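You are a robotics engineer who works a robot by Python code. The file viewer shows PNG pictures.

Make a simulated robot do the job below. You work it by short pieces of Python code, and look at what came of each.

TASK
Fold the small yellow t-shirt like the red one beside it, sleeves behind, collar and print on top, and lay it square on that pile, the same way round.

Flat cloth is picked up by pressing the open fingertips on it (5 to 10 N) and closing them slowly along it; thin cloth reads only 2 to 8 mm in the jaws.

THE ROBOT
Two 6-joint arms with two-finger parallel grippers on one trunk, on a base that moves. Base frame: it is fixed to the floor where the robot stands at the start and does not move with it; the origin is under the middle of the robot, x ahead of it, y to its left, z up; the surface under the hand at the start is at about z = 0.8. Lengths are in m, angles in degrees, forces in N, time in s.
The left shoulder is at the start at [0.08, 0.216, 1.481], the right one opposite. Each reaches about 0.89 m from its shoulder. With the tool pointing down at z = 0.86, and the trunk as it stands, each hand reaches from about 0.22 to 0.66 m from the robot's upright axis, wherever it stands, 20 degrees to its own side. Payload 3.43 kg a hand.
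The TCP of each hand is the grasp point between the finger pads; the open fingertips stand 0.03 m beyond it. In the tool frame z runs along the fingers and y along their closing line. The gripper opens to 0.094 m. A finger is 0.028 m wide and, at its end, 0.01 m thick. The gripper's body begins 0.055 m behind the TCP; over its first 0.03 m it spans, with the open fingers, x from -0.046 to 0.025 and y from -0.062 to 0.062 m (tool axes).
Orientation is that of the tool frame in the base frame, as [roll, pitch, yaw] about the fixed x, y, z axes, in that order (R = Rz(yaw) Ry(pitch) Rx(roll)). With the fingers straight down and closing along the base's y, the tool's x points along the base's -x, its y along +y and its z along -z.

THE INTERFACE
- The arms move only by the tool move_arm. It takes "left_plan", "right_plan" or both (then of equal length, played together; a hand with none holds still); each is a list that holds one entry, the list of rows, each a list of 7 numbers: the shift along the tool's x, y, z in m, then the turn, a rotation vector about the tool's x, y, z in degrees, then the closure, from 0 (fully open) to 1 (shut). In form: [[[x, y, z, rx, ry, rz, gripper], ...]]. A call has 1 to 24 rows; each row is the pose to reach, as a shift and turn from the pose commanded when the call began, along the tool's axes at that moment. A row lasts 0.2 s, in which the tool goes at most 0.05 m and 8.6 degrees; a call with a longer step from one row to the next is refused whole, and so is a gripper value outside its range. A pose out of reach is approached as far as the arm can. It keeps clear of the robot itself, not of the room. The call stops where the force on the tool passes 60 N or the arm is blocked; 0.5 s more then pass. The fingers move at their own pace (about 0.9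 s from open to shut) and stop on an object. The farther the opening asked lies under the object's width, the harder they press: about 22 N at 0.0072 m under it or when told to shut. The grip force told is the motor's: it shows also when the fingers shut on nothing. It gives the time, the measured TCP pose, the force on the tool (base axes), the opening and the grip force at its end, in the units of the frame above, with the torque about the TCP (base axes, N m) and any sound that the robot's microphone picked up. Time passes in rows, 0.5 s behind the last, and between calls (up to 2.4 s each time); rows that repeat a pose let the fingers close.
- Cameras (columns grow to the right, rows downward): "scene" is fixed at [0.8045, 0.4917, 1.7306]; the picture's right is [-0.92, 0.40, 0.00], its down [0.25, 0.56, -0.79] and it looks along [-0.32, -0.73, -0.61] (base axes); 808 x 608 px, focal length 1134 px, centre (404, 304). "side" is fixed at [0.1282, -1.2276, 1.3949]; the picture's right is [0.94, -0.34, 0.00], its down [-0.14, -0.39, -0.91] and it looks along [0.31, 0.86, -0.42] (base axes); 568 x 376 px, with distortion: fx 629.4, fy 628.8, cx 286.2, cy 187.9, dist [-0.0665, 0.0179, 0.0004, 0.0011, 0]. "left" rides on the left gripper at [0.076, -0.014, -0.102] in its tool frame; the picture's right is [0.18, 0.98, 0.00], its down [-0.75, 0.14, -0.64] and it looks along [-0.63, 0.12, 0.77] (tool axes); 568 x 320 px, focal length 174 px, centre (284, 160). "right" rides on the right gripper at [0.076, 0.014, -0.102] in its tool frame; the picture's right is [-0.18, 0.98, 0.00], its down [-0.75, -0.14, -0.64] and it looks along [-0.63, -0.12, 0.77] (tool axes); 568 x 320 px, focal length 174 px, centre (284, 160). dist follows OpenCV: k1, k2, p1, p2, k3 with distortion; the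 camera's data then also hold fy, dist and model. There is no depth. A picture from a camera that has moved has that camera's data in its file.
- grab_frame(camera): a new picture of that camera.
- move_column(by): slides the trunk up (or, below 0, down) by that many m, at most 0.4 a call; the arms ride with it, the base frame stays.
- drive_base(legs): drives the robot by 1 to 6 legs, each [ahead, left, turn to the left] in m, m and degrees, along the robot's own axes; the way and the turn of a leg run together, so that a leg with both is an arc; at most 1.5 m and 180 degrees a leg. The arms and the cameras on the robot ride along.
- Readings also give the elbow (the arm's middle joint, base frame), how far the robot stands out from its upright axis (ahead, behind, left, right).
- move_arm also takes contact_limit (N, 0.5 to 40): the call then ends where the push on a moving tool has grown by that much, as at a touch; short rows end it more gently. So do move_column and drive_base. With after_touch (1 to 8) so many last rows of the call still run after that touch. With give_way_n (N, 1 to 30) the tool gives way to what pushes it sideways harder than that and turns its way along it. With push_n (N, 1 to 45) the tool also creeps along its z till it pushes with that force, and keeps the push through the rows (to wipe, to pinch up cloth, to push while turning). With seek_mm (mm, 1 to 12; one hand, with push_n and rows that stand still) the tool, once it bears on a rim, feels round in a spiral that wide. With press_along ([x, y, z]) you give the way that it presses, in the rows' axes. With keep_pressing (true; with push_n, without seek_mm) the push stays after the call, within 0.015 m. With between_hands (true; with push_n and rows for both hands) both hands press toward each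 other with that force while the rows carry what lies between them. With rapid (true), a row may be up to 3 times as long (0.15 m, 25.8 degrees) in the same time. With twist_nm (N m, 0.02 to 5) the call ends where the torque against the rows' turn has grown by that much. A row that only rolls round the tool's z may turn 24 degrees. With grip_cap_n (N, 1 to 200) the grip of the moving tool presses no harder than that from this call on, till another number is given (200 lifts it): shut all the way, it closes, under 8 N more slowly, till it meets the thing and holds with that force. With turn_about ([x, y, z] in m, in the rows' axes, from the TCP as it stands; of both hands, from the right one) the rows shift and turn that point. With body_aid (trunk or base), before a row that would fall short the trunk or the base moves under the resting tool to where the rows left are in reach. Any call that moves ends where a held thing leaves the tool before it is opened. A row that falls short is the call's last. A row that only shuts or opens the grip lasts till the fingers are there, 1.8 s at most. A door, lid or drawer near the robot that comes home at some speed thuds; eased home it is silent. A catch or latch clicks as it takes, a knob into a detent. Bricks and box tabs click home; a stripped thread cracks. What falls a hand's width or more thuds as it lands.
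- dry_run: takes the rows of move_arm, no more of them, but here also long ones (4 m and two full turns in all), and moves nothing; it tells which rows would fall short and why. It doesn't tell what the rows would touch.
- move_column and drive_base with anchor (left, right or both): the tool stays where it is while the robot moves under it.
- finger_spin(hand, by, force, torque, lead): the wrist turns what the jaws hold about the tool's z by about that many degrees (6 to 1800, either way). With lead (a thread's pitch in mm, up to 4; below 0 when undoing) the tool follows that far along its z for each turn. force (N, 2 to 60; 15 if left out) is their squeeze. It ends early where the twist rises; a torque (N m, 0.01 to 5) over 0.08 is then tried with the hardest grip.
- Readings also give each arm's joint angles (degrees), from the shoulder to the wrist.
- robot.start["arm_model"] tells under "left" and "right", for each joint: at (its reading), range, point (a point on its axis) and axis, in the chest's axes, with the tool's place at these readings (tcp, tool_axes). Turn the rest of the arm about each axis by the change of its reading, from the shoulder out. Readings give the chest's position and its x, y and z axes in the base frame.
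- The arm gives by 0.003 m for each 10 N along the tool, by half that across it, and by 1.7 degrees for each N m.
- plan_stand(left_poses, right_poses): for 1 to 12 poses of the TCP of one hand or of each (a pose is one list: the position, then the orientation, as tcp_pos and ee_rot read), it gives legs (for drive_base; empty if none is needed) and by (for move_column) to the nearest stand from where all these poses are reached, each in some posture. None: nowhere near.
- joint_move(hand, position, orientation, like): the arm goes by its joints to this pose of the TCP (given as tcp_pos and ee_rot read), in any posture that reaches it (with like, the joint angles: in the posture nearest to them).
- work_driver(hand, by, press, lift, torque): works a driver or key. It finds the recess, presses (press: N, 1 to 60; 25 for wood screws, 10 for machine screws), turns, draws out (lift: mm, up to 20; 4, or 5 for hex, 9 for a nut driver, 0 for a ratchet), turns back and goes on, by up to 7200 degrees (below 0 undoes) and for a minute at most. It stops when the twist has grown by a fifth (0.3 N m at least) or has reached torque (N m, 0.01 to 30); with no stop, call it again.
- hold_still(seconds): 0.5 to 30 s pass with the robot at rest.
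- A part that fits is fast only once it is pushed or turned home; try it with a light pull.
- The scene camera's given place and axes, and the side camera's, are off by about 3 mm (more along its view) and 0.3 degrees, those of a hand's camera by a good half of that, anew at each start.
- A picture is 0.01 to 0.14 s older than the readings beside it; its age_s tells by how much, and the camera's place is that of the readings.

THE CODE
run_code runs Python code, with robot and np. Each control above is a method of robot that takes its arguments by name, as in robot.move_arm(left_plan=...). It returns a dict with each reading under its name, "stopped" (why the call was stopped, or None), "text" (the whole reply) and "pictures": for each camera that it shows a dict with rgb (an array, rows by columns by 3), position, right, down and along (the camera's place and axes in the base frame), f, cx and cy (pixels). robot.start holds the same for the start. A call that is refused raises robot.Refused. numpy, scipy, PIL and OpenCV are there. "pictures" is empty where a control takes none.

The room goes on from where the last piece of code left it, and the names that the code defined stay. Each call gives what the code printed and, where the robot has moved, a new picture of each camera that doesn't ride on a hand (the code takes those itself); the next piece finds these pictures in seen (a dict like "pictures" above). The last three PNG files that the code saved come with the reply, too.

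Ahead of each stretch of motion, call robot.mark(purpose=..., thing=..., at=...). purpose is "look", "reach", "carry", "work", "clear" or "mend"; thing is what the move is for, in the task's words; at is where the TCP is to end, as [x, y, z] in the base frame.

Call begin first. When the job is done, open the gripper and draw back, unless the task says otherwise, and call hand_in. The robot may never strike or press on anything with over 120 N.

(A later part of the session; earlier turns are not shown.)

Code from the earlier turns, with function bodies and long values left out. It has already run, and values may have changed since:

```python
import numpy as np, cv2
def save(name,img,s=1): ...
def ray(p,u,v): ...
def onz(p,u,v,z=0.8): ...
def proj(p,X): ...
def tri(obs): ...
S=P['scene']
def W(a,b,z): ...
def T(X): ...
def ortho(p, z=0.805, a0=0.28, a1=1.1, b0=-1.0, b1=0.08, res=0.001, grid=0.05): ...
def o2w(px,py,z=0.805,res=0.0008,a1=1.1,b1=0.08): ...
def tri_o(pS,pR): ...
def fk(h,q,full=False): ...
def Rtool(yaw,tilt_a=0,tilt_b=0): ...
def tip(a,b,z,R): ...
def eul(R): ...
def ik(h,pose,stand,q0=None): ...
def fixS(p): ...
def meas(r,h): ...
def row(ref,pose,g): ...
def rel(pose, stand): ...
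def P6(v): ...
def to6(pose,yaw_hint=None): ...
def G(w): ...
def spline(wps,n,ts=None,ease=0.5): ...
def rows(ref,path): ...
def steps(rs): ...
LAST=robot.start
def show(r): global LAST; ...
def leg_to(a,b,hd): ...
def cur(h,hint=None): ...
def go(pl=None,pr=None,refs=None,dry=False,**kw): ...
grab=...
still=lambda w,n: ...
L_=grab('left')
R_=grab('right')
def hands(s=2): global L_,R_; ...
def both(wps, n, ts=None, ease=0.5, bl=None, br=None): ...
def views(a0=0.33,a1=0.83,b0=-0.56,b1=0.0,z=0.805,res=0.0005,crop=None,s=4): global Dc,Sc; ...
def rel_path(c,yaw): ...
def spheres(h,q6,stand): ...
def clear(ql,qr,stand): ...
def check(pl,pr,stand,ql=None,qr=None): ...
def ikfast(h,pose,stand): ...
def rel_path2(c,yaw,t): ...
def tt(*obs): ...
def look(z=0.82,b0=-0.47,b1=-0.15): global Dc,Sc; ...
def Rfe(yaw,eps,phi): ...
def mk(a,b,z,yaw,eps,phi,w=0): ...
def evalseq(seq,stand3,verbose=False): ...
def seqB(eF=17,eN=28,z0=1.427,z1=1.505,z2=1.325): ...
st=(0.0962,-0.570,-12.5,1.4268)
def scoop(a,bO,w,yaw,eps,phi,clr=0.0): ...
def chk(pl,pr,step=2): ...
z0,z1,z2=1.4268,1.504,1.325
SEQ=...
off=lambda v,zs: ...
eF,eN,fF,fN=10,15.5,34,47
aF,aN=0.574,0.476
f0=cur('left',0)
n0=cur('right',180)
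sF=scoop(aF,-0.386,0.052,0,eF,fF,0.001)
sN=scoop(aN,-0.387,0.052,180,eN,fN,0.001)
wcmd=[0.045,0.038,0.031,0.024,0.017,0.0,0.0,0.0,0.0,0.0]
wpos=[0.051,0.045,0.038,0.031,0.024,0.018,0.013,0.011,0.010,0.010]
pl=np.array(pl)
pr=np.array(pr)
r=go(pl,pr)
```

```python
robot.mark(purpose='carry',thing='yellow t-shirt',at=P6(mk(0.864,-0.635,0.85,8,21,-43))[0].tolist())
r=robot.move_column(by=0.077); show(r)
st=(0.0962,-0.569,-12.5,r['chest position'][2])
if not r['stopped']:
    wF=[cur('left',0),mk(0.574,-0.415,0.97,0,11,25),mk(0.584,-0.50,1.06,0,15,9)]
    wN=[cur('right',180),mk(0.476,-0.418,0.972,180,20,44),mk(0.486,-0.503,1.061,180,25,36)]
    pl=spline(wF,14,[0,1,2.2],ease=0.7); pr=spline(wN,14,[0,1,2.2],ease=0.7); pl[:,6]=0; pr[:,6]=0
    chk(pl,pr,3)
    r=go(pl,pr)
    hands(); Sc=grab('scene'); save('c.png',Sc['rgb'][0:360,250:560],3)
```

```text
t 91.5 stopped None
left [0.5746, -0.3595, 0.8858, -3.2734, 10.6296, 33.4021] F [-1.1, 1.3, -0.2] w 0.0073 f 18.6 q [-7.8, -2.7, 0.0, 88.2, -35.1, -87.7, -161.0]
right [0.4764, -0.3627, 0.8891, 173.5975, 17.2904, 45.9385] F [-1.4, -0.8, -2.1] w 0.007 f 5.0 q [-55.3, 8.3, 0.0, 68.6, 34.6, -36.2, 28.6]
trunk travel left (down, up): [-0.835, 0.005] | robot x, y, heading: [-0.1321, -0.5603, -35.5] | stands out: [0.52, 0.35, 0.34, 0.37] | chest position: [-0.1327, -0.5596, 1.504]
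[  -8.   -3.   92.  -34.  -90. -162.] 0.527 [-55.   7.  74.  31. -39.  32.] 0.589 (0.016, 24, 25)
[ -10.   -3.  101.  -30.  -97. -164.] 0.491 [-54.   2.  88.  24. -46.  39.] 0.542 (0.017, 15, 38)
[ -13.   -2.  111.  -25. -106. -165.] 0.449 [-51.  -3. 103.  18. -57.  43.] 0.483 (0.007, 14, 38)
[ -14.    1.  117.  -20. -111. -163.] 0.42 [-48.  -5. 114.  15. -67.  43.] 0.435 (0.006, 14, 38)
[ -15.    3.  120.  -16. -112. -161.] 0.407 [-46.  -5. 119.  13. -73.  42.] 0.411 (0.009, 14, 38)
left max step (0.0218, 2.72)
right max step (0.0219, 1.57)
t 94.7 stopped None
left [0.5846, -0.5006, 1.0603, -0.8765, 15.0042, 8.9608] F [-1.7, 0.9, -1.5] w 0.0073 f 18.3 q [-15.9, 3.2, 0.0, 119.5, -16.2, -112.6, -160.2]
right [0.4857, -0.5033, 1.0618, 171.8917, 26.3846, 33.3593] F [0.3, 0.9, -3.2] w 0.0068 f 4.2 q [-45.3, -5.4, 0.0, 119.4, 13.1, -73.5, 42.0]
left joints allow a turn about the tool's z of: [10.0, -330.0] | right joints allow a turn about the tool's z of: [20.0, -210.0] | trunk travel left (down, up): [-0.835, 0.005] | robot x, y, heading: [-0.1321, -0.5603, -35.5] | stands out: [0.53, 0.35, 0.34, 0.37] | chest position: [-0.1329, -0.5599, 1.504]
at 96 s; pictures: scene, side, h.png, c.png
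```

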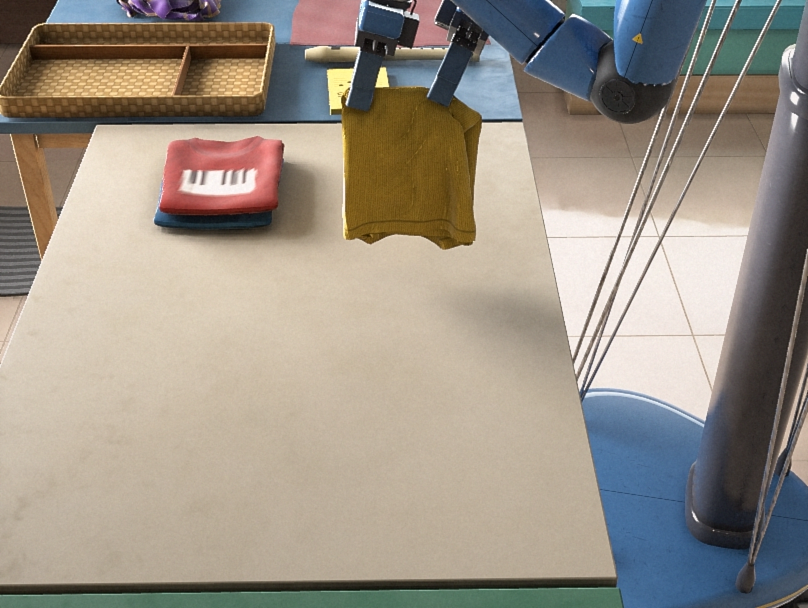

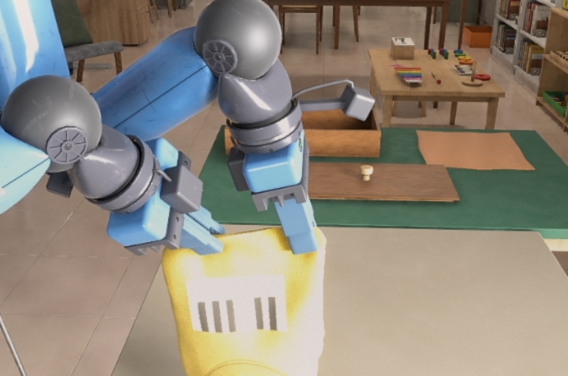

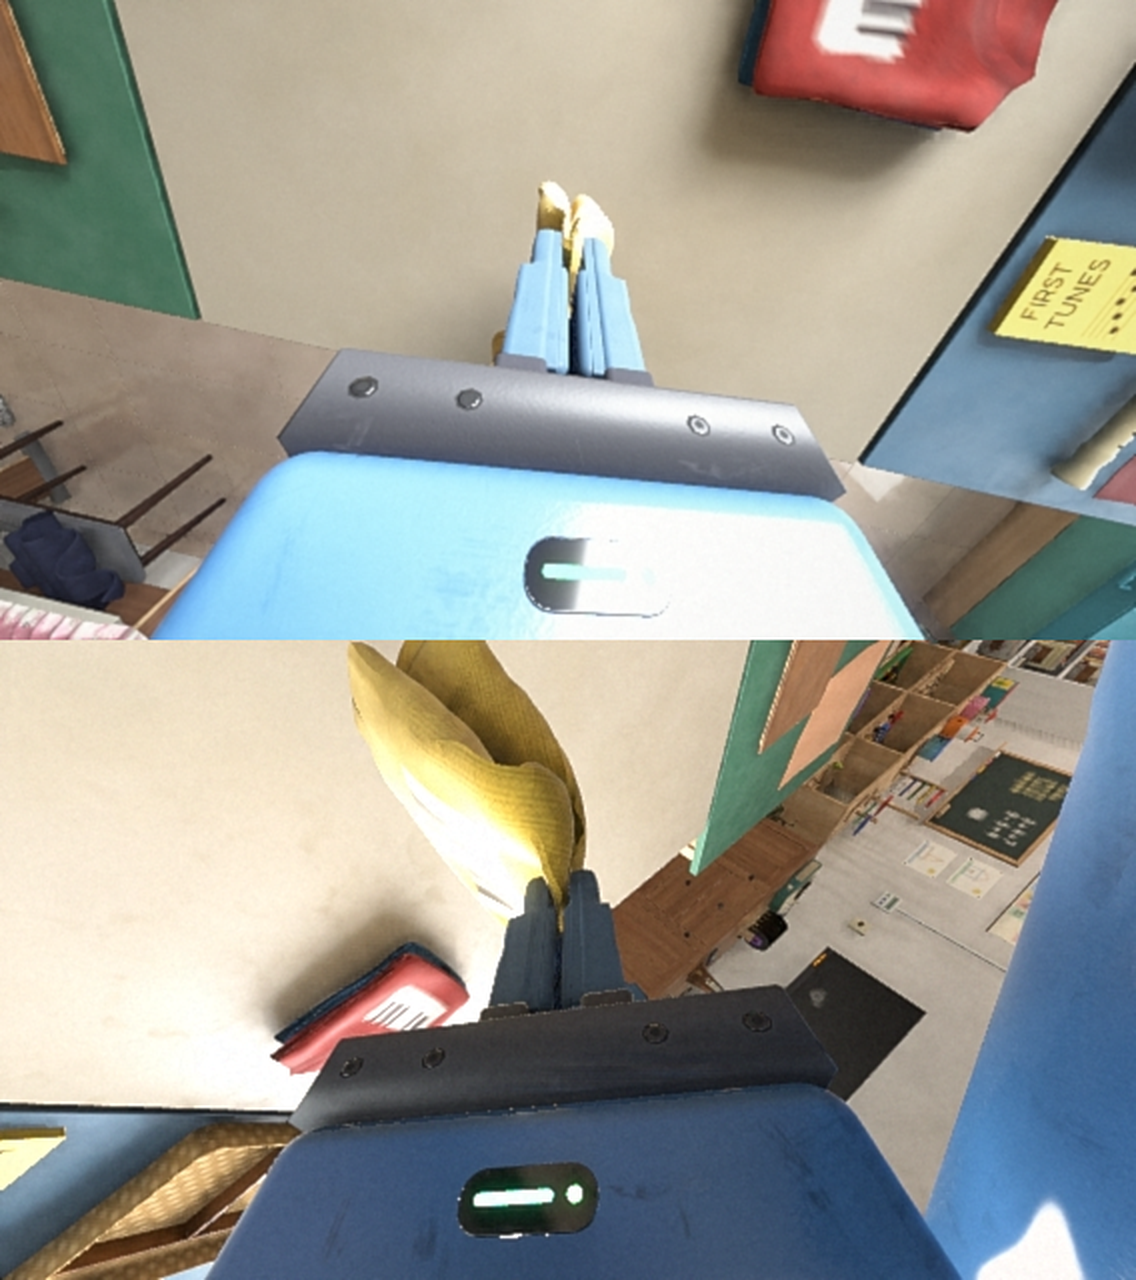

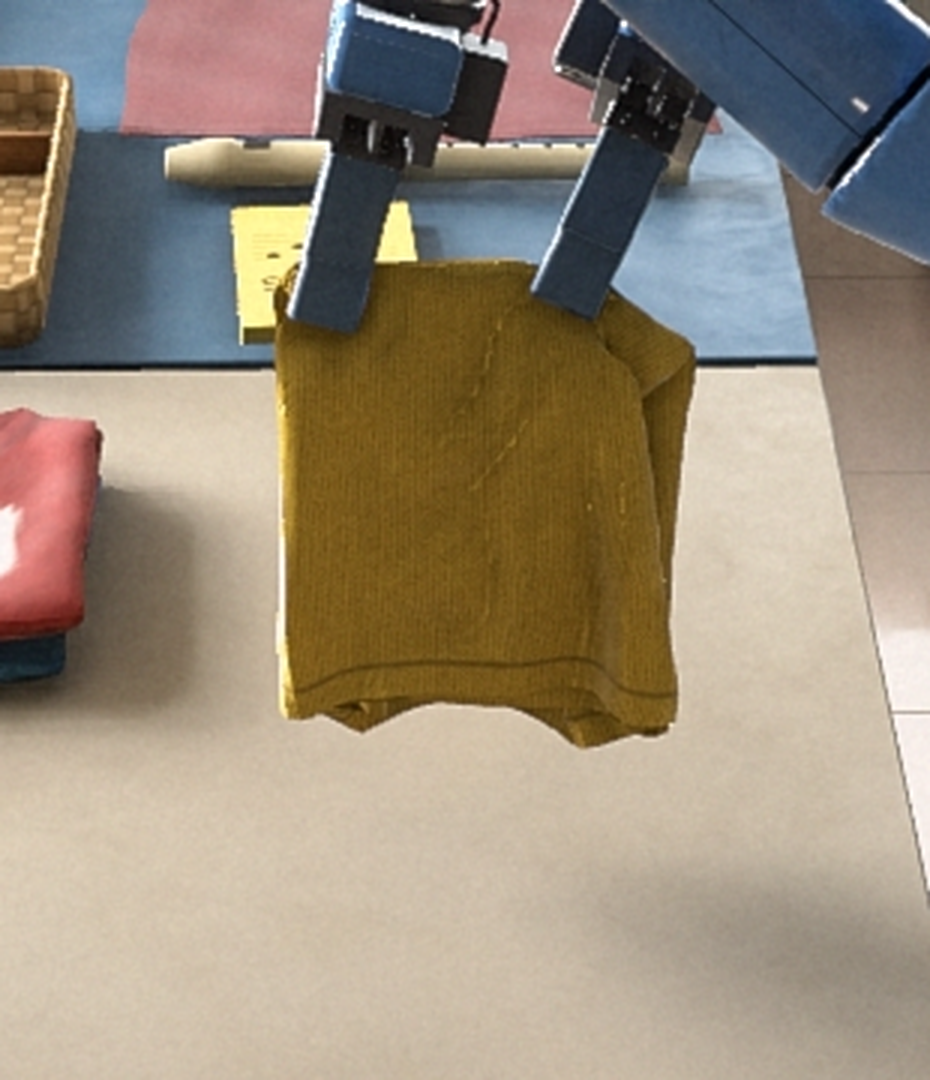

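```python
def onb(p,u,v,b):
    o,d=ray(p,u,v); o,d=T(o),T(d); return o+d*(b-o[1])/d[1]
Dc=grab('side')
for n,(u,v),b in [('hem far',(285,716),-0.488),('hem near',(676,722),-0.488),('hem mid',(470,703),-0.488),('neck far',(362,731),-0.505),('neck near',(583,747),-0.505),('ear',(695,348),-0.505),('top far',(285,275),-0.505),('top mid',(460,262),-0.508)]:
    print(n,onb(Sc,250+u/3,v/3,b).round(3))
for n,(u,v) in [('print',(187,277)),('print',(286,276)),('print',(288,330)),('print',(192,334)),('collar',(243,360)),('top',(250,231)),('near',(163,255)),('far',(326,240)),('near low',(184,375)),('far low',(321,375))]:
    print(n,onb(Dc,u,v,-0.515).round(3))
save('d.png',Dc['rgb'][205:376,140:350],5)
S0=fixS(S)
save('o2.png',np.hstack([ortho(L_,z=0.832,a0=0.66,a1=0.94,b0=-0.9,b1=-0.56,res=0.0005,grid=0.02),ortho(Sc,z=0.832,a0=0.66,a1=0.94,b0=-0.9,b1=-0.56,res=0.0005,grid=0.02),ortho(R_,z=0.832,a0=0.66,a1=0.94,b0=-0.9,b1=-0.56,res=0.0005,grid=0.02)]))
print('neck near',tt((Sc,135+985/8,120+128/8),(L_,1034/2,78/2),(R_,276/2,(1057-640)/2)))
print('shoulder near',tt((Sc,135+1175/8,120+165/8),(L_,975/2,129/2)))
```

```text
hem far [ 0.606 -0.488  0.866]
hem near [ 0.431 -0.488  0.862]
hem mid [ 0.523 -0.488  0.873]
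neck far [ 0.572 -0.505  0.846]
neck near [ 0.471 -0.505  0.836]
ear [ 0.429 -0.505  1.041]
top far [ 0.6   -0.505  1.075]
top mid [ 0.528 -0.508  1.079]
print [ 0.458 -0.515  1.027]
print [ 0.565 -0.515  1.033]
print [ 0.567 -0.515  0.962]
print [ 0.458 -0.515  0.951]
collar [ 0.515 -0.515  0.917]
top [ 0.528 -0.515  1.086]
near [ 0.434 -0.515  1.054]
far [ 0.606 -0.515  1.078]
near low [ 0.445 -0.515  0.891]
far low [ 0.605 -0.515  0.9  ]
neck near (array([ 0.7545, -0.8425,  0.8106]), array([0.011 , 0.0058, 0.0164]))
shoulder near (array([ 0.7132, -0.8099,  0.8323]), array([0.0019, 0.0019]))
at 97 s; pictures: d.png
```

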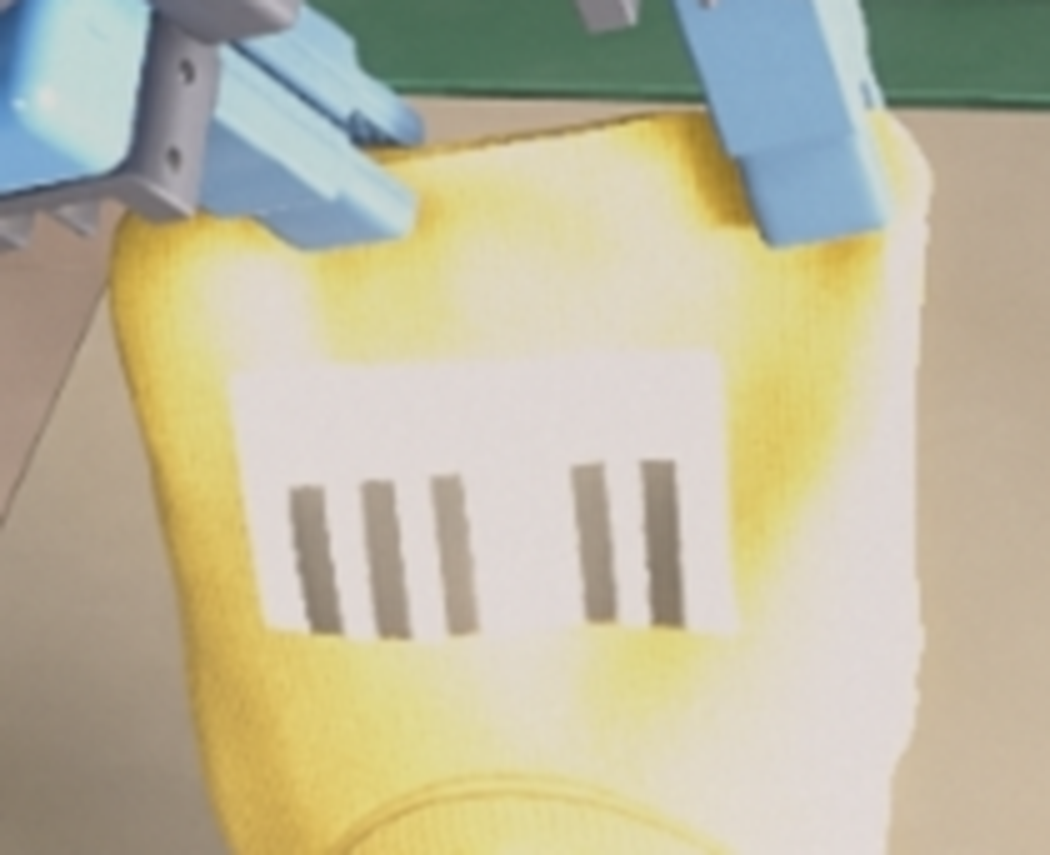

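View /workdir/runs/start0/o2.png

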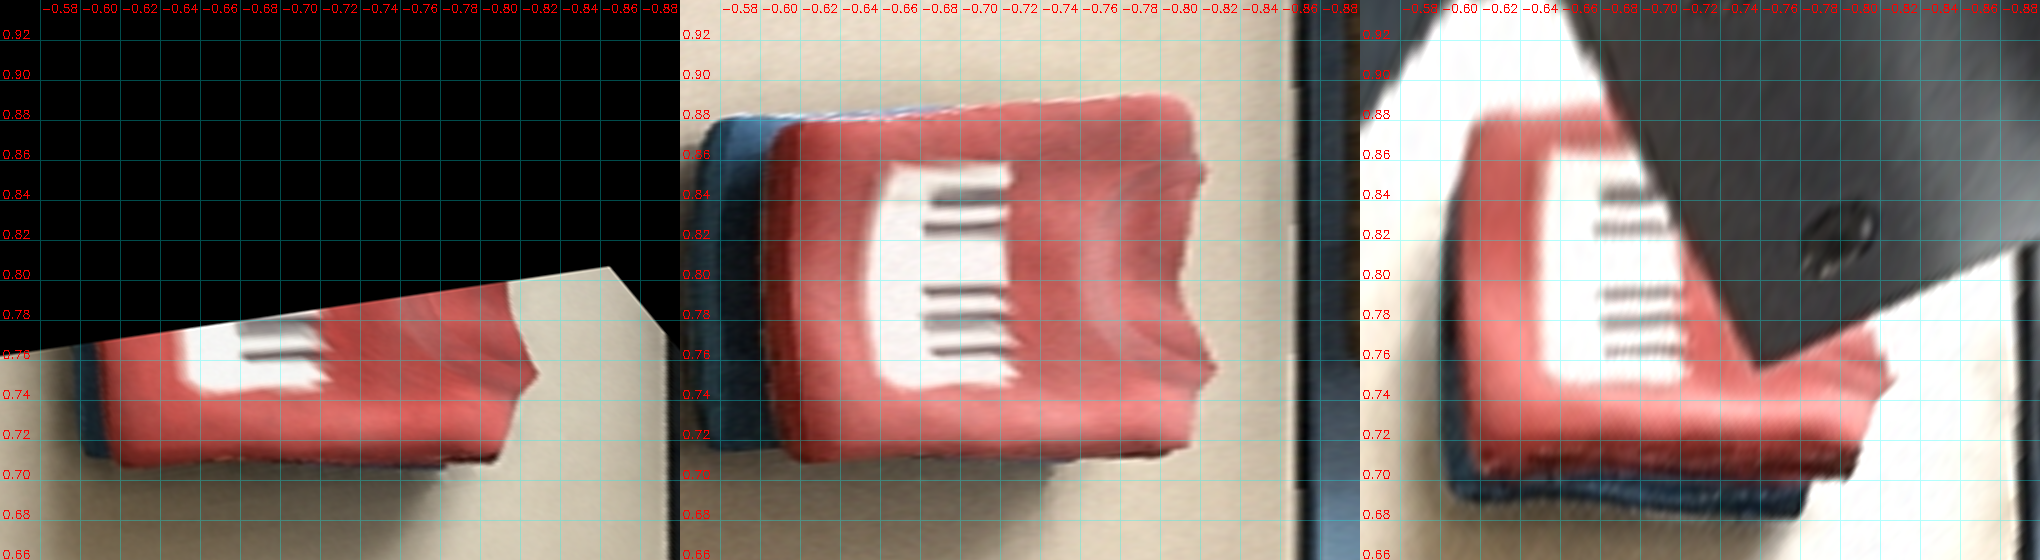

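```python
wF=[cur('left',0),mk(0.70,-0.625,1.088,0,18,-10),mk(0.848,-0.795,1.09,0,21,-31)]
wN=[cur('right',180),mk(0.601,-0.628,1.089,180,28,15),mk(0.749,-0.797,1.091,180,30,-9)]
pl=spline(wF,20,[0,0.44,1],ease=0.9); pr=spline(wN,20,[0,0.44,1],ease=0.9); pl[:,6]=0; pr[:,6]=0
chk(pl,pr,3)
for zs in (1.45,1.39,1.335):
    s=(*st[:3],zs); ql,dl=ikfast('left',P6(pl[-1]),s); qr,dr=ikfast('right',P6(pr[-1]),s); print(zs,ql.round(0),round(dl,3),qr.round(0),round(dr,3),clear(ql,qr,s))
robot.mark(purpose='carry',thing='yellow t-shirt',at=P6(mk(0.865,-0.62,0.85,8,21,-43))[0].tolist())
r=go(pl,pr)
if r and not r['stopped']:
    r=robot.move_column(by=-0.169,anchor='both'); show(r)
    st=(0.0962,-0.569,-12.5,r['chest position'][2])
    hands(); Sc=grab('scene'); save('c.png',Sc['rgb'][0:280,80:380],4)
```

```text
[ -15.    4.  119.  -15. -112. -160.] 0.413 [-44.  -4. 119.  13. -75.  41.] 0.41 (0.008, 14, 38)
[ -15.   10.  114.  -10. -110. -157.] 0.434 [-39.  -0. 119.  10. -82.  35.] 0.411 (0.013, 15, 38)
[ -15.   18.  105.   -3. -104. -153.] 0.476 [-33.   6. 116.   6. -89.  27.] 0.426 (0.023, 15, 38)
[ -15.   26.   90.    4.  -92. -149.] 0.535 [-26.  13. 108.   1. -92.  16.] 0.459 (0.031, 24, 37)
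[ -16.   36.   71.   10.  -79. -147.] 0.596 [-21.  20.  99.  -4. -89.   7.] 0.5 (0.03, 24, 37)
[ -17.   45.   53.   14.  -66. -148.] 0.643 [-17.  25.  90.  -8. -86.   2.] 0.533 (0.029, 24, 25)
[ -17.   51.   41.   17.  -59. -149.] 0.663 [-16.  27.  86. -10. -84.  -0.] 0.548 (0.028, 24, 25)
1.45 [ -17.   51.   51.   15.  -68. -146.] 0.647 [-16.  30.  91. -10. -92.  -2.] 0.529 (0.028, 24, 25)
1.39 [ -17.   53.   57.   14.  -76. -144.] 0.634 [ -16.   35.   95.  -10. -100.   -3.] 0.515 (0.028, 24, 25)
1.335 [ -17.   57.   60.   14.  -83. -142.] 0.626 [ -16.   40.   97.  -10. -107.   -4.] 0.507 (0.028, 24, 25)
left max step (0.0287, 3.06)
right max step (0.0286, 3.4)
t 101.7 stopped None
left [0.847, -0.7952, 1.0892, 5.9321, 22.2672, -29.5093] F [0.4, 0.8, 0.0] w 0.007 f 18.1 q [-17.3, 50.7, 0.0, 41.3, 16.2, -58.4, -148.8]
right [0.748, -0.798, 1.0916, -177.9016, 30.0648, -8.177] F [1.3, 1.4, -2.8] w 0.006 f 3.4 q [-15.7, 27.0, 0.0, 86.9, -9.5, -84.2, -0.4]
left joints allow a turn about the tool's z of: [20.0, -320.0] | right joints allow a turn about the tool's z of: [110.0, -170.0] | trunk travel left (down, up): [-0.835, 0.005] | robot x, y, heading: [-0.1321, -0.5603, -35.5] | stands out: [0.81, 0.35, 0.34, 0.37] | chest position: [-0.1325, -0.5602, 1.5039]
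t 104.7 stopped None
left [0.8474, -0.7956, 1.0898, 5.9321, 22.2672, -29.5093] F [-0.8, 0.6, -0.5] w 0.007 f 18.0 q [-17.3, 56.8, 0.0, 60.1, 13.9, -82.4, -142.0]
right [0.7478, -0.7974, 1.0916, -177.8282, 30.0816, -8.2291] F [1.7, 1.2, 0.1] w 0.006 f 3.9 q [-15.7, 40.2, 0.0, 97.7, -10.0, -107.8, -4.4]
trunk travel left (down, up): [-0.666, 0.174] | robot x, y, heading: [-0.1321, -0.5603, -35.5] | stands out: [0.81, 0.35, 0.34, 0.37] | chest position: [-0.1327, -0.5599, 1.3352]
at 105 s; pictures: scene, side, h.png, c.png
```

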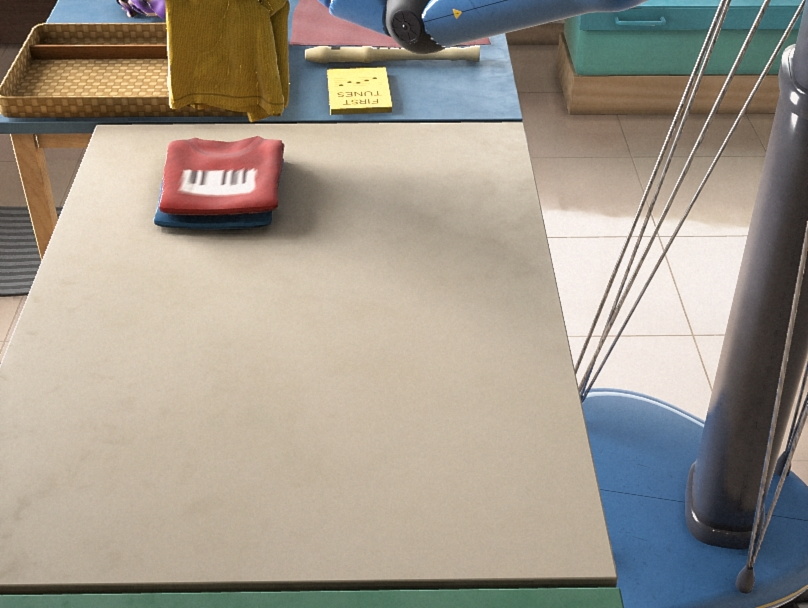

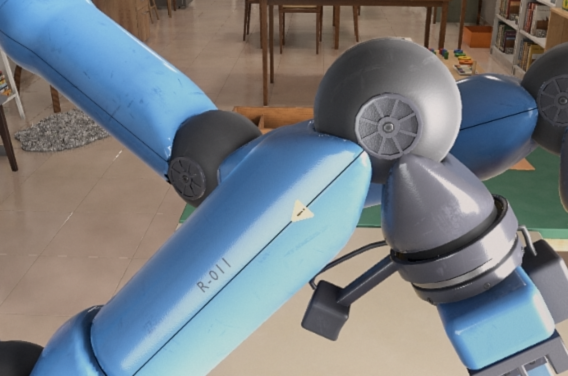

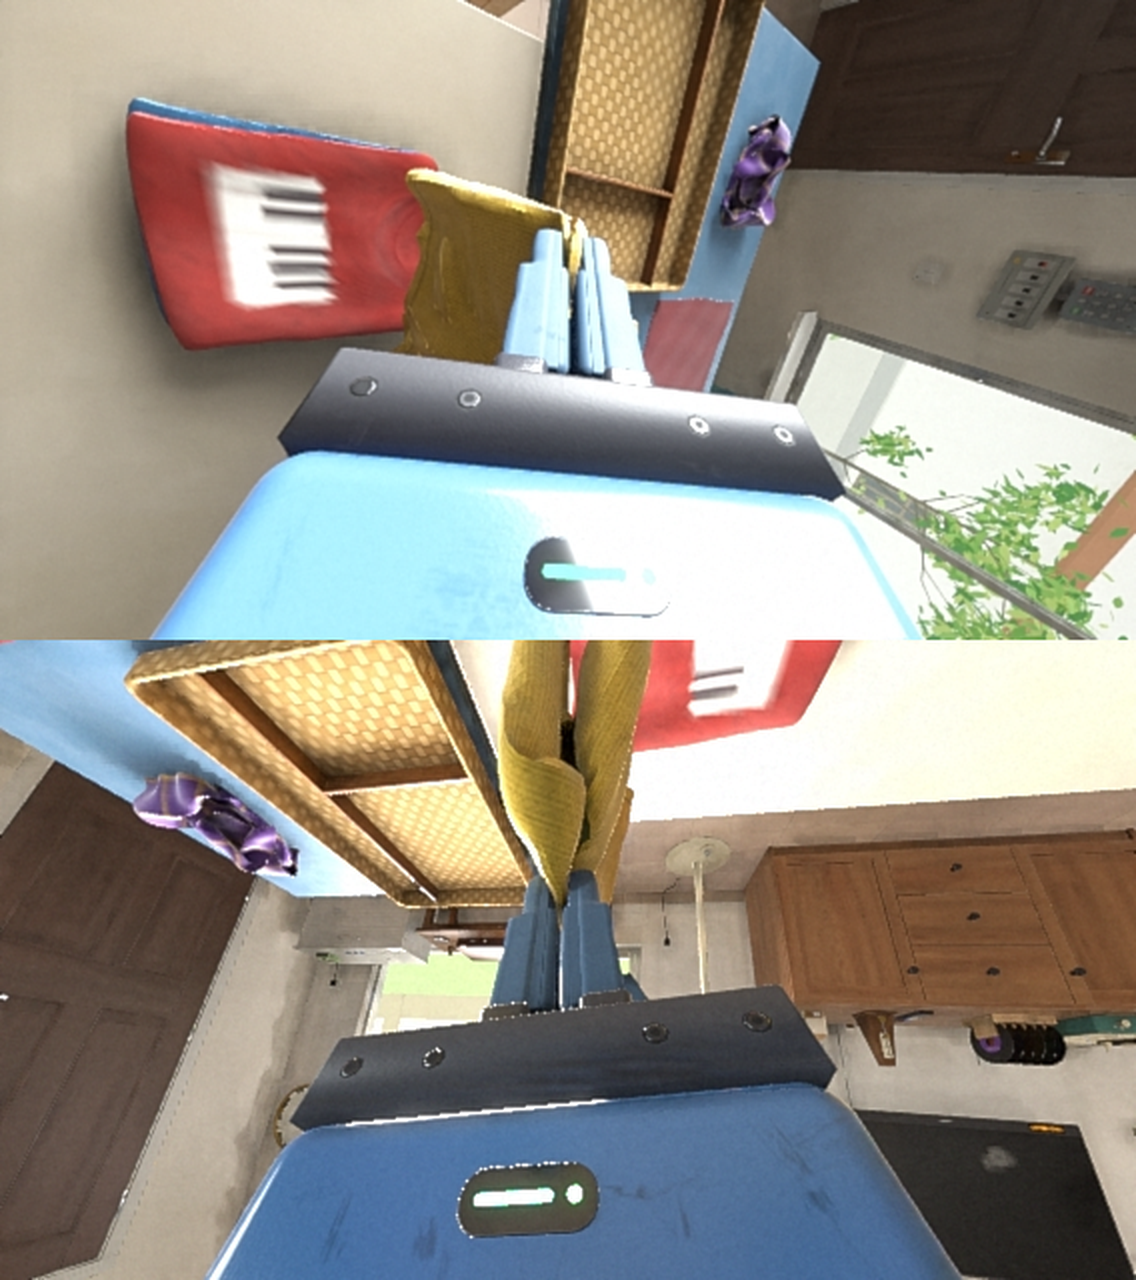

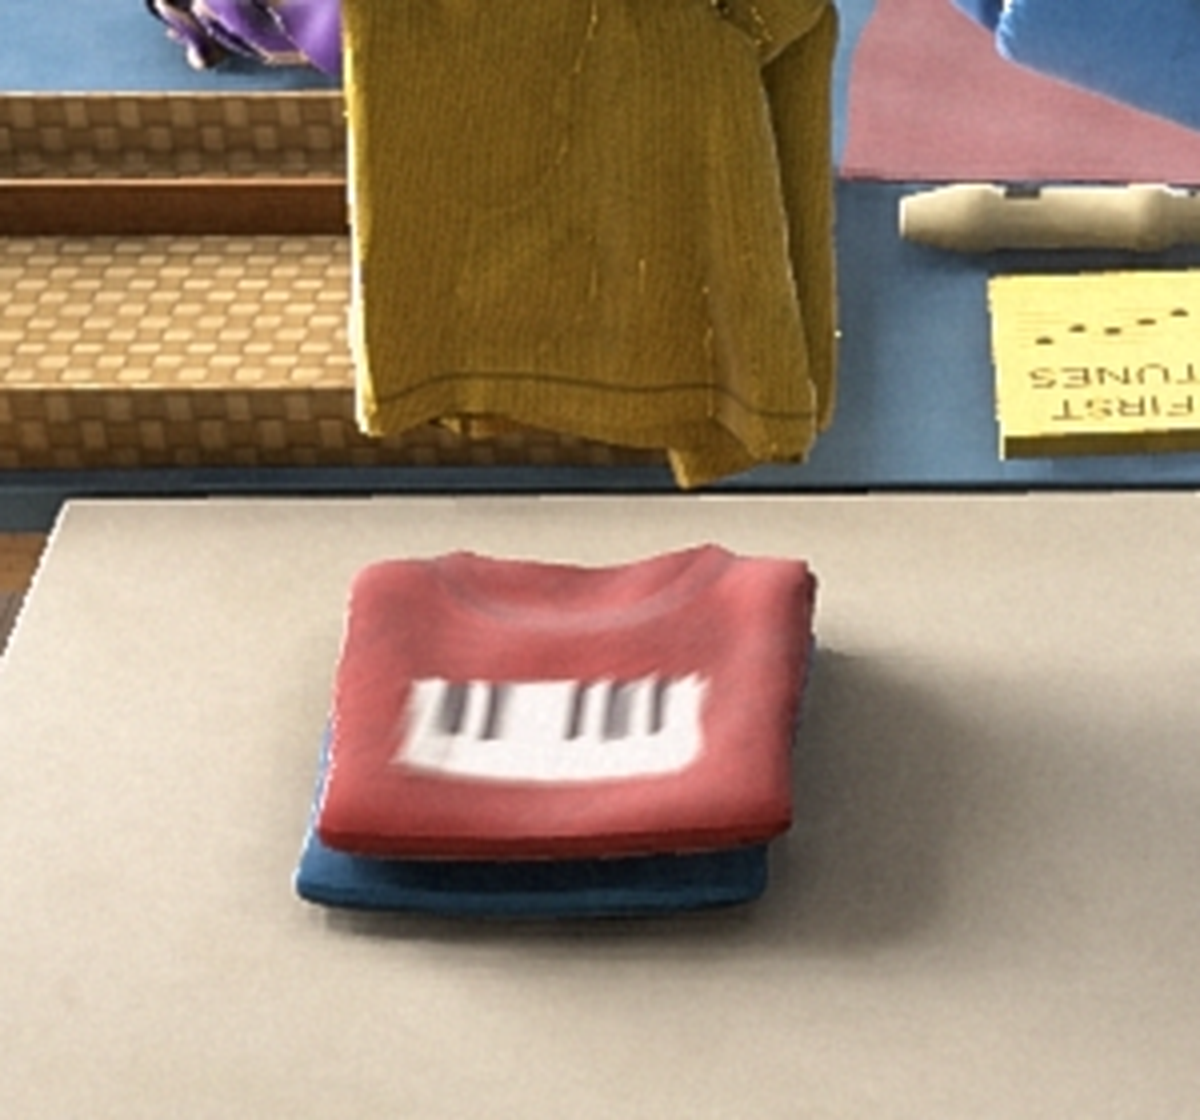

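```python
print('far hem',tt((Sc,80+370/4,435/4),(L_,408/2,176/2)))
for n,(u,v) in [('far hem',(362,433)),('near hem',(806,460)),('flap',(683,487)),('mid',(560,430)),('near ear',(836,15)),('far up',(345,15)),('near low',(836,335))]:
    print(n,onb(Sc,80+u/4,v/4,-0.785).round(3),onb(Sc,80+u/4,v/4,-0.81).round(3))
save('z.png',np.hstack([L_['rgb'][40:200,150:380],R_['rgb'][0:160,170:400]]),4)
save('o4.png',ortho(L_,z=0.832,a0=0.66,a1=0.94,b0=-0.9,b1=-0.56,res=0.0005,grid=0.02))
```

```text
far hem (array([ 0.8706, -0.7663,  0.9132]), array([0.0008, 0.0008]))
far hem [ 0.878 -0.785  0.904] [ 0.884 -0.81   0.891]
near hem [ 0.71  -0.785  0.892] [ 0.713 -0.81   0.878]
flap [ 0.758 -0.785  0.88 ] [ 0.761 -0.81   0.867]
mid [ 0.803 -0.785  0.905] [ 0.807 -0.81   0.892]
near ear [ 0.688 -0.785  1.071] [ 0.691 -0.81   1.06 ]
far up [ 0.864 -0.785  1.071] [ 0.869 -0.81   1.06 ]
near low [ 0.696 -0.785  0.944] [ 0.698 -0.81   0.932]
at 105 s; pictures: z.png, o4.png
```

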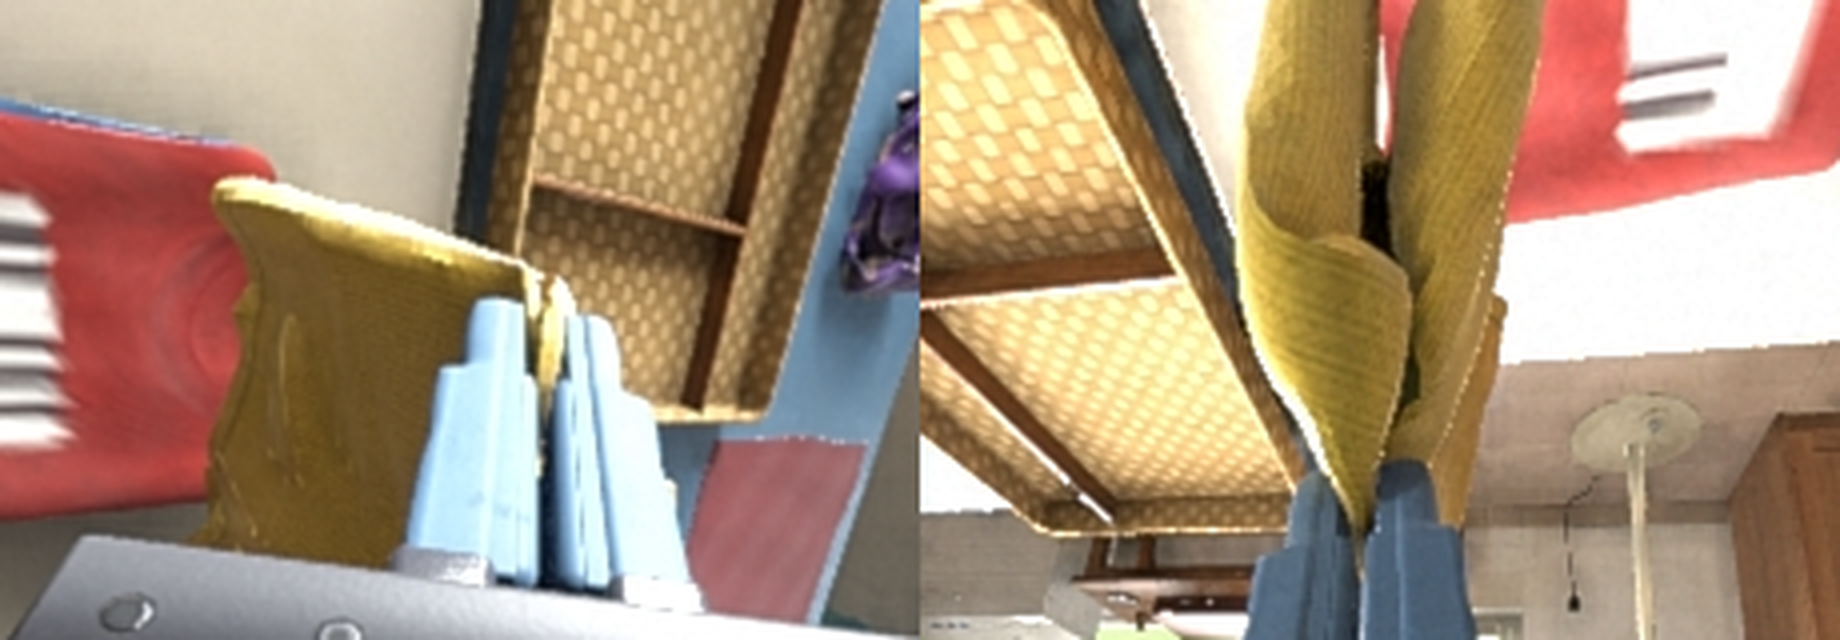

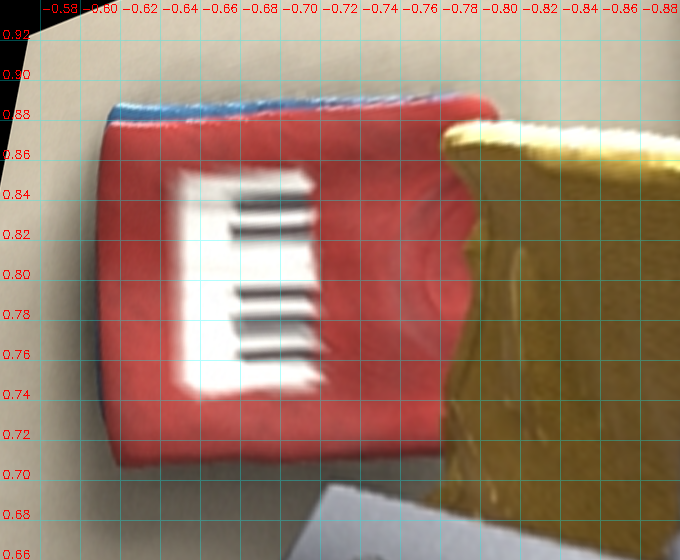

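```python
AFp,ANp=0.864,0.765
wF=[cur('left',0),mk(0.860,-0.842,1.07,0,22,-35),mk(AFp,-0.858,1.04,0,23,-37),mk(AFp,-0.848,1.02,0,23,-37),mk(AFp,-0.825,1.008,0,23,-37),mk(AFp,-0.79,0.996,1,22.5,-38),mk(AFp,-0.765,0.983,2,22,-39)]
wN=[cur('right',180),mk(0.761,-0.844,1.071,180,30,-13),mk(ANp,-0.860,1.041,180,30,-15),mk(ANp,-0.850,1.021,180,30,-15),mk(ANp,-0.827,1.009,180,30,-16),mk(ANp,-0.792,0.997,180,30,-17),mk(ANp,-0.767,0.984,180,30,-18)]
ts=[0,6,10.5,13.5,16.5,20,23]
pl=spline(wF,23,ts,ease=0.2); pr=spline(wN,23,ts,ease=0.2); pl[:,6]=0; pr[:,6]=0
chk(pl,pr,3)
robot.mark(purpose='carry',thing='yellow t-shirt',at=P6(mk(AFp,-0.62,0.85,8,21,-43))[0].tolist())
r=go(pl,pr)
def look2():
    global Sc
    hands(); Sc=grab('scene'); save('c.png',Sc['rgb'][20:260,90:350],5)
if r: look2()
```

```text
[ -18.   58.   56.   14.  -79. -142.] 0.635 [ -15.   40.   96.  -10. -106.   -6.] 0.51 (0.028, 24, 25)
[ -19.   60.   49.   15.  -73. -142.] 0.649 [ -13.   40.   94.  -11. -104.   -8.] 0.517 (0.027, 24, 25)
[ -20.   61.   44.   16.  -66. -142.] 0.659 [ -12.   39.   93.  -12. -100.  -10.] 0.524 (0.026, 24, 37)
[ -20.   61.   39.   17.  -60. -143.] 0.666 [-11.  37.  91. -12. -97. -10.] 0.53 (0.025, 24, 37)
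[ -19.   58.   41.   18.  -60. -144.] 0.663 [-13.  35.  90. -13. -94.  -8.] 0.534 (0.025, 24, 37)
[ -17.   54.   48.   19.  -63. -146.] 0.652 [-16.  34.  89. -16. -93.  -6.] 0.538 (0.024, 24, 25)
[ -14.   50.   53.   22.  -65. -147.] 0.642 [-20.  34.  87. -19. -92.  -3.] 0.544 (0.025, 24, 25)
[ -12.   47.   55.   24.  -66. -148.] 0.637 [-23.  34.  85. -21. -91.  -0.] 0.551 (0.025, 24, 25)
left max step (0.0113, 0.7)
right max step (0.0112, 0.66)
t 110.8 stopped None
left [0.863, -0.7657, 0.9826, 9.7274, 23.158, -36.9711] F [0.1, 1.5, 0.9] w 0.007 f 17.6 q [-12.3, 47.8, 0.0, 54.8, 24.4, -66.1, -148.2]
right [0.7651, -0.7676, 0.9839, -175.1113, 30.5934, -16.3876] F [0.3, 0.5, -0.1] w 0.006 f 2.9 q [-22.3, 33.6, 0.0, 85.7, -20.5, -90.7, -0.6]
left joints allow a turn about the tool's z of: [20.0, -320.0] | right joints allow a turn about the tool's z of: [110.0, -170.0] | trunk travel left (down, up): [-0.666, 0.174] | robot x, y, heading: [-0.1321, -0.5603, -35.5] | stands out: [0.81, 0.35, 0.34, 0.37] | chest position: [-0.1326, -0.5599, 1.3354]
at 112 s; pictures: scene, side, h.png, c.png
```

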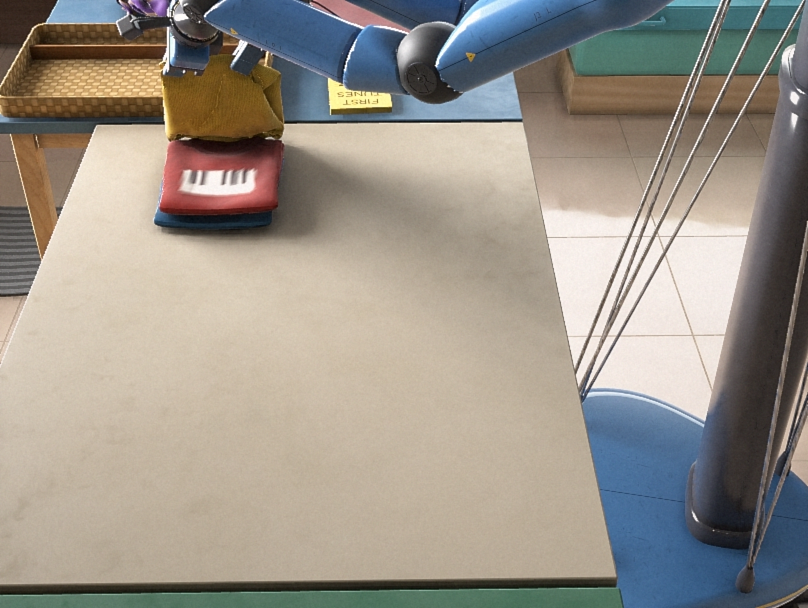

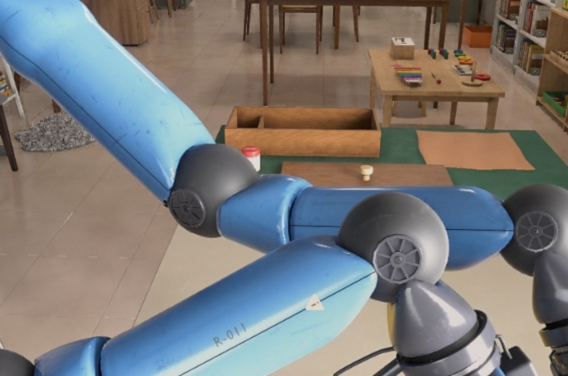

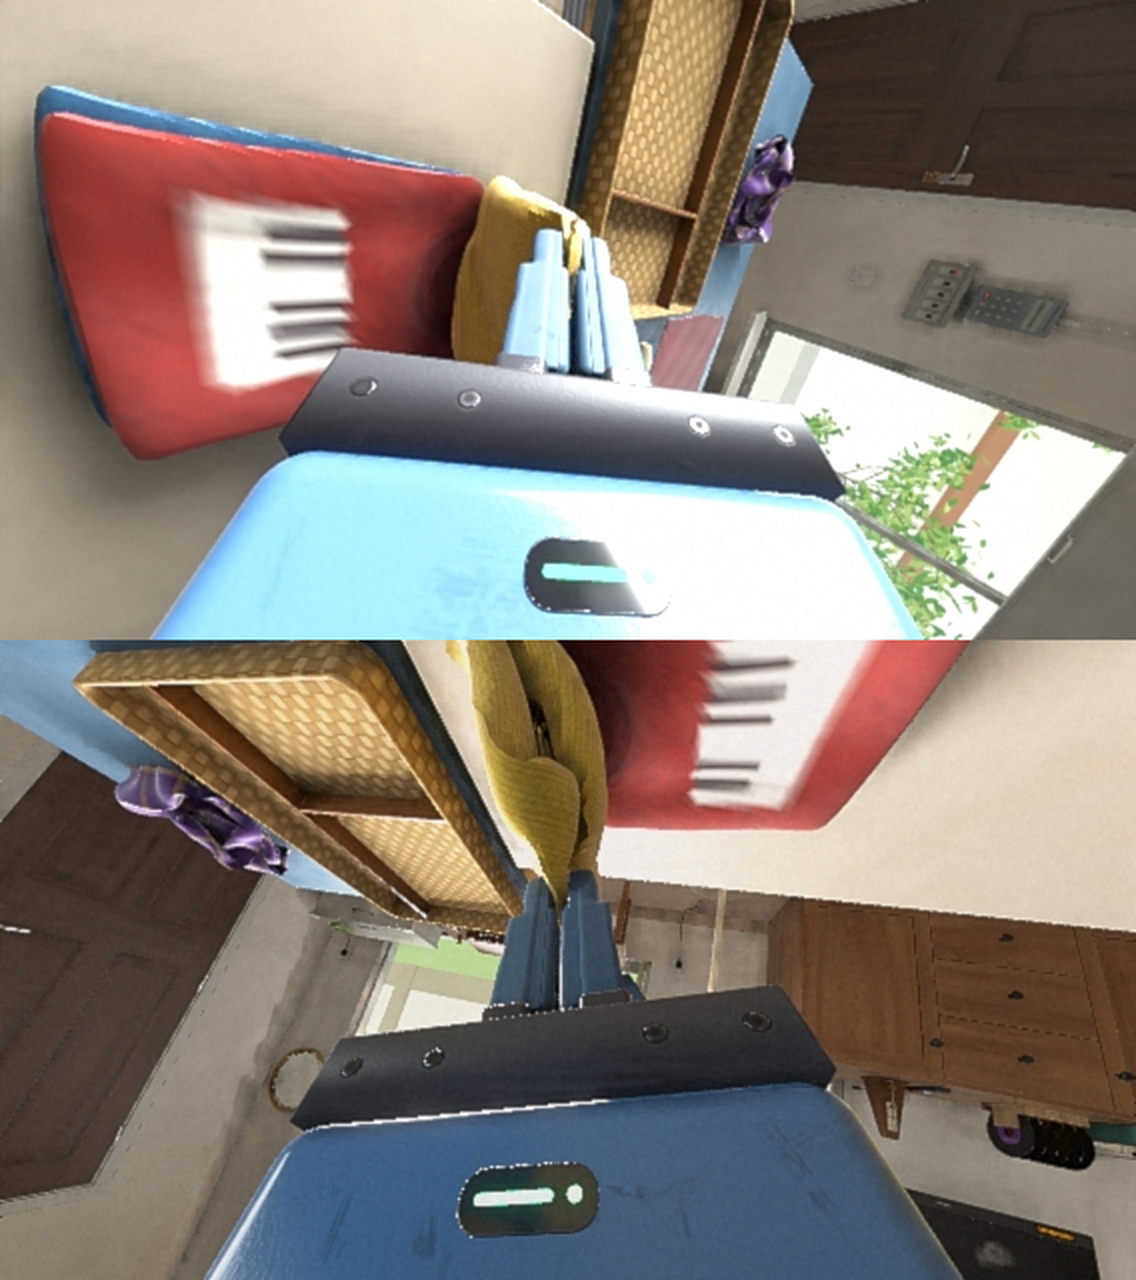

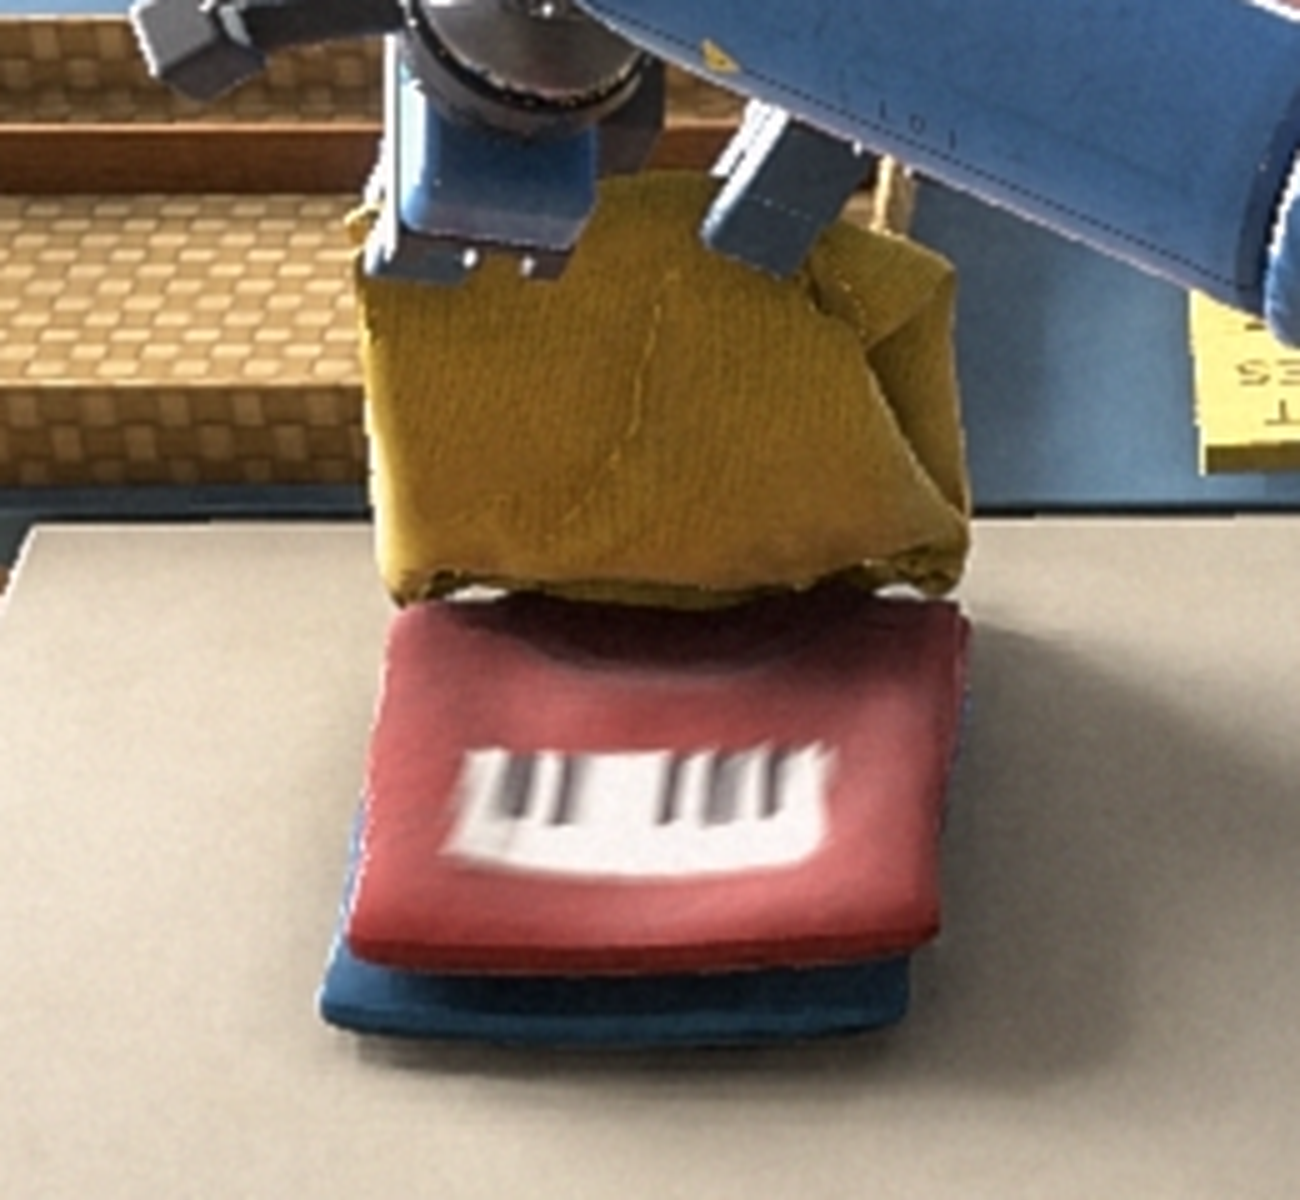

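```python
wF=[cur('left',0),mk(AFp,-0.72,0.95,4,22,-41),mk(AFp,-0.67,0.902,6,21,-43),mk(AFp,-0.637,0.867,7,21,-44),mk(AFp,-0.621,0.852,8,21,-45)]
wN=[cur('right',180),mk(ANp,-0.722,0.951,180,29,-20),mk(ANp,-0.672,0.903,180,28,-22),mk(ANp,-0.639,0.867,180,27,-24),mk(ANp,-0.623,0.852,180,27,-25)]
pl=spline(wF,16,ease=0.7); pr=spline(wN,16,ease=0.7); pl[:,6]=0; pr[:,6]=0
chk(pl,pr,3)
r=go(pl,pr)
if r: look2()
```

```text
[ -12.   47.   56.   25.  -66. -149.] 0.637 [-23.  34.  85. -21. -90.   0.] 0.553 (0.025, 24, 25)
[  -9.   44.   58.   27.  -66. -150.] 0.632 [-26.  34.  81. -23. -89.   3.] 0.566 (0.024, 24, 25)
[  -5.   41.   58.   32.  -64. -154.] 0.632 [-30.  35.  74. -26. -86.   9.] 0.589 (0.023, 24, 25)
[  -2.   39.   54.   37.  -62. -160.] 0.64 [-34.  37.  63. -29. -81.  15.] 0.618 (0.022, 24, 25)
[   1.   38.   50.   41.  -60. -166.] 0.649 [-37.  41.  51. -32. -76.  22.] 0.646 (0.016, 15, 19)
[   3.   38.   46.   44.  -59. -169.] 0.655 [-39.  44.  42. -34. -73.  27.] 0.661 (0.011, 15, 19)
left max step (0.0173, 0.9)
right max step (0.0173, 0.73)
t 116.0 stopped None
left [0.8641, -0.6221, 0.8542, 16.5031, 23.2248, -43.0461] F [0.1, 1.0, 4.3] w 0.0073 f 18.5 q [3.0, 38.5, 0.0, 46.1, 44.3, -58.6, -169.2]
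right [0.7649, -0.6231, 0.854, -173.8824, 28.0157, -22.8967] F [0.0, -1.0, 2.8] w 0.0073 f 5.7 q [-38.5, 43.2, 0.0, 43.8, -34.1, -73.4, 26.0]
left joints allow a turn about the tool's z of: [0.0, -340.0] | right joints allow a turn about the tool's z of: [110.0, -190.0] | trunk travel left (down, up): [-0.666, 0.174] | robot x, y, heading: [-0.1321, -0.5604, -35.5] | stands out: [0.78, 0.35, 0.34, 0.37] | chest position: [-0.1339, -0.5598, 1.3355]
at 116 s; pictures: scene, side, h.png, c.png
```

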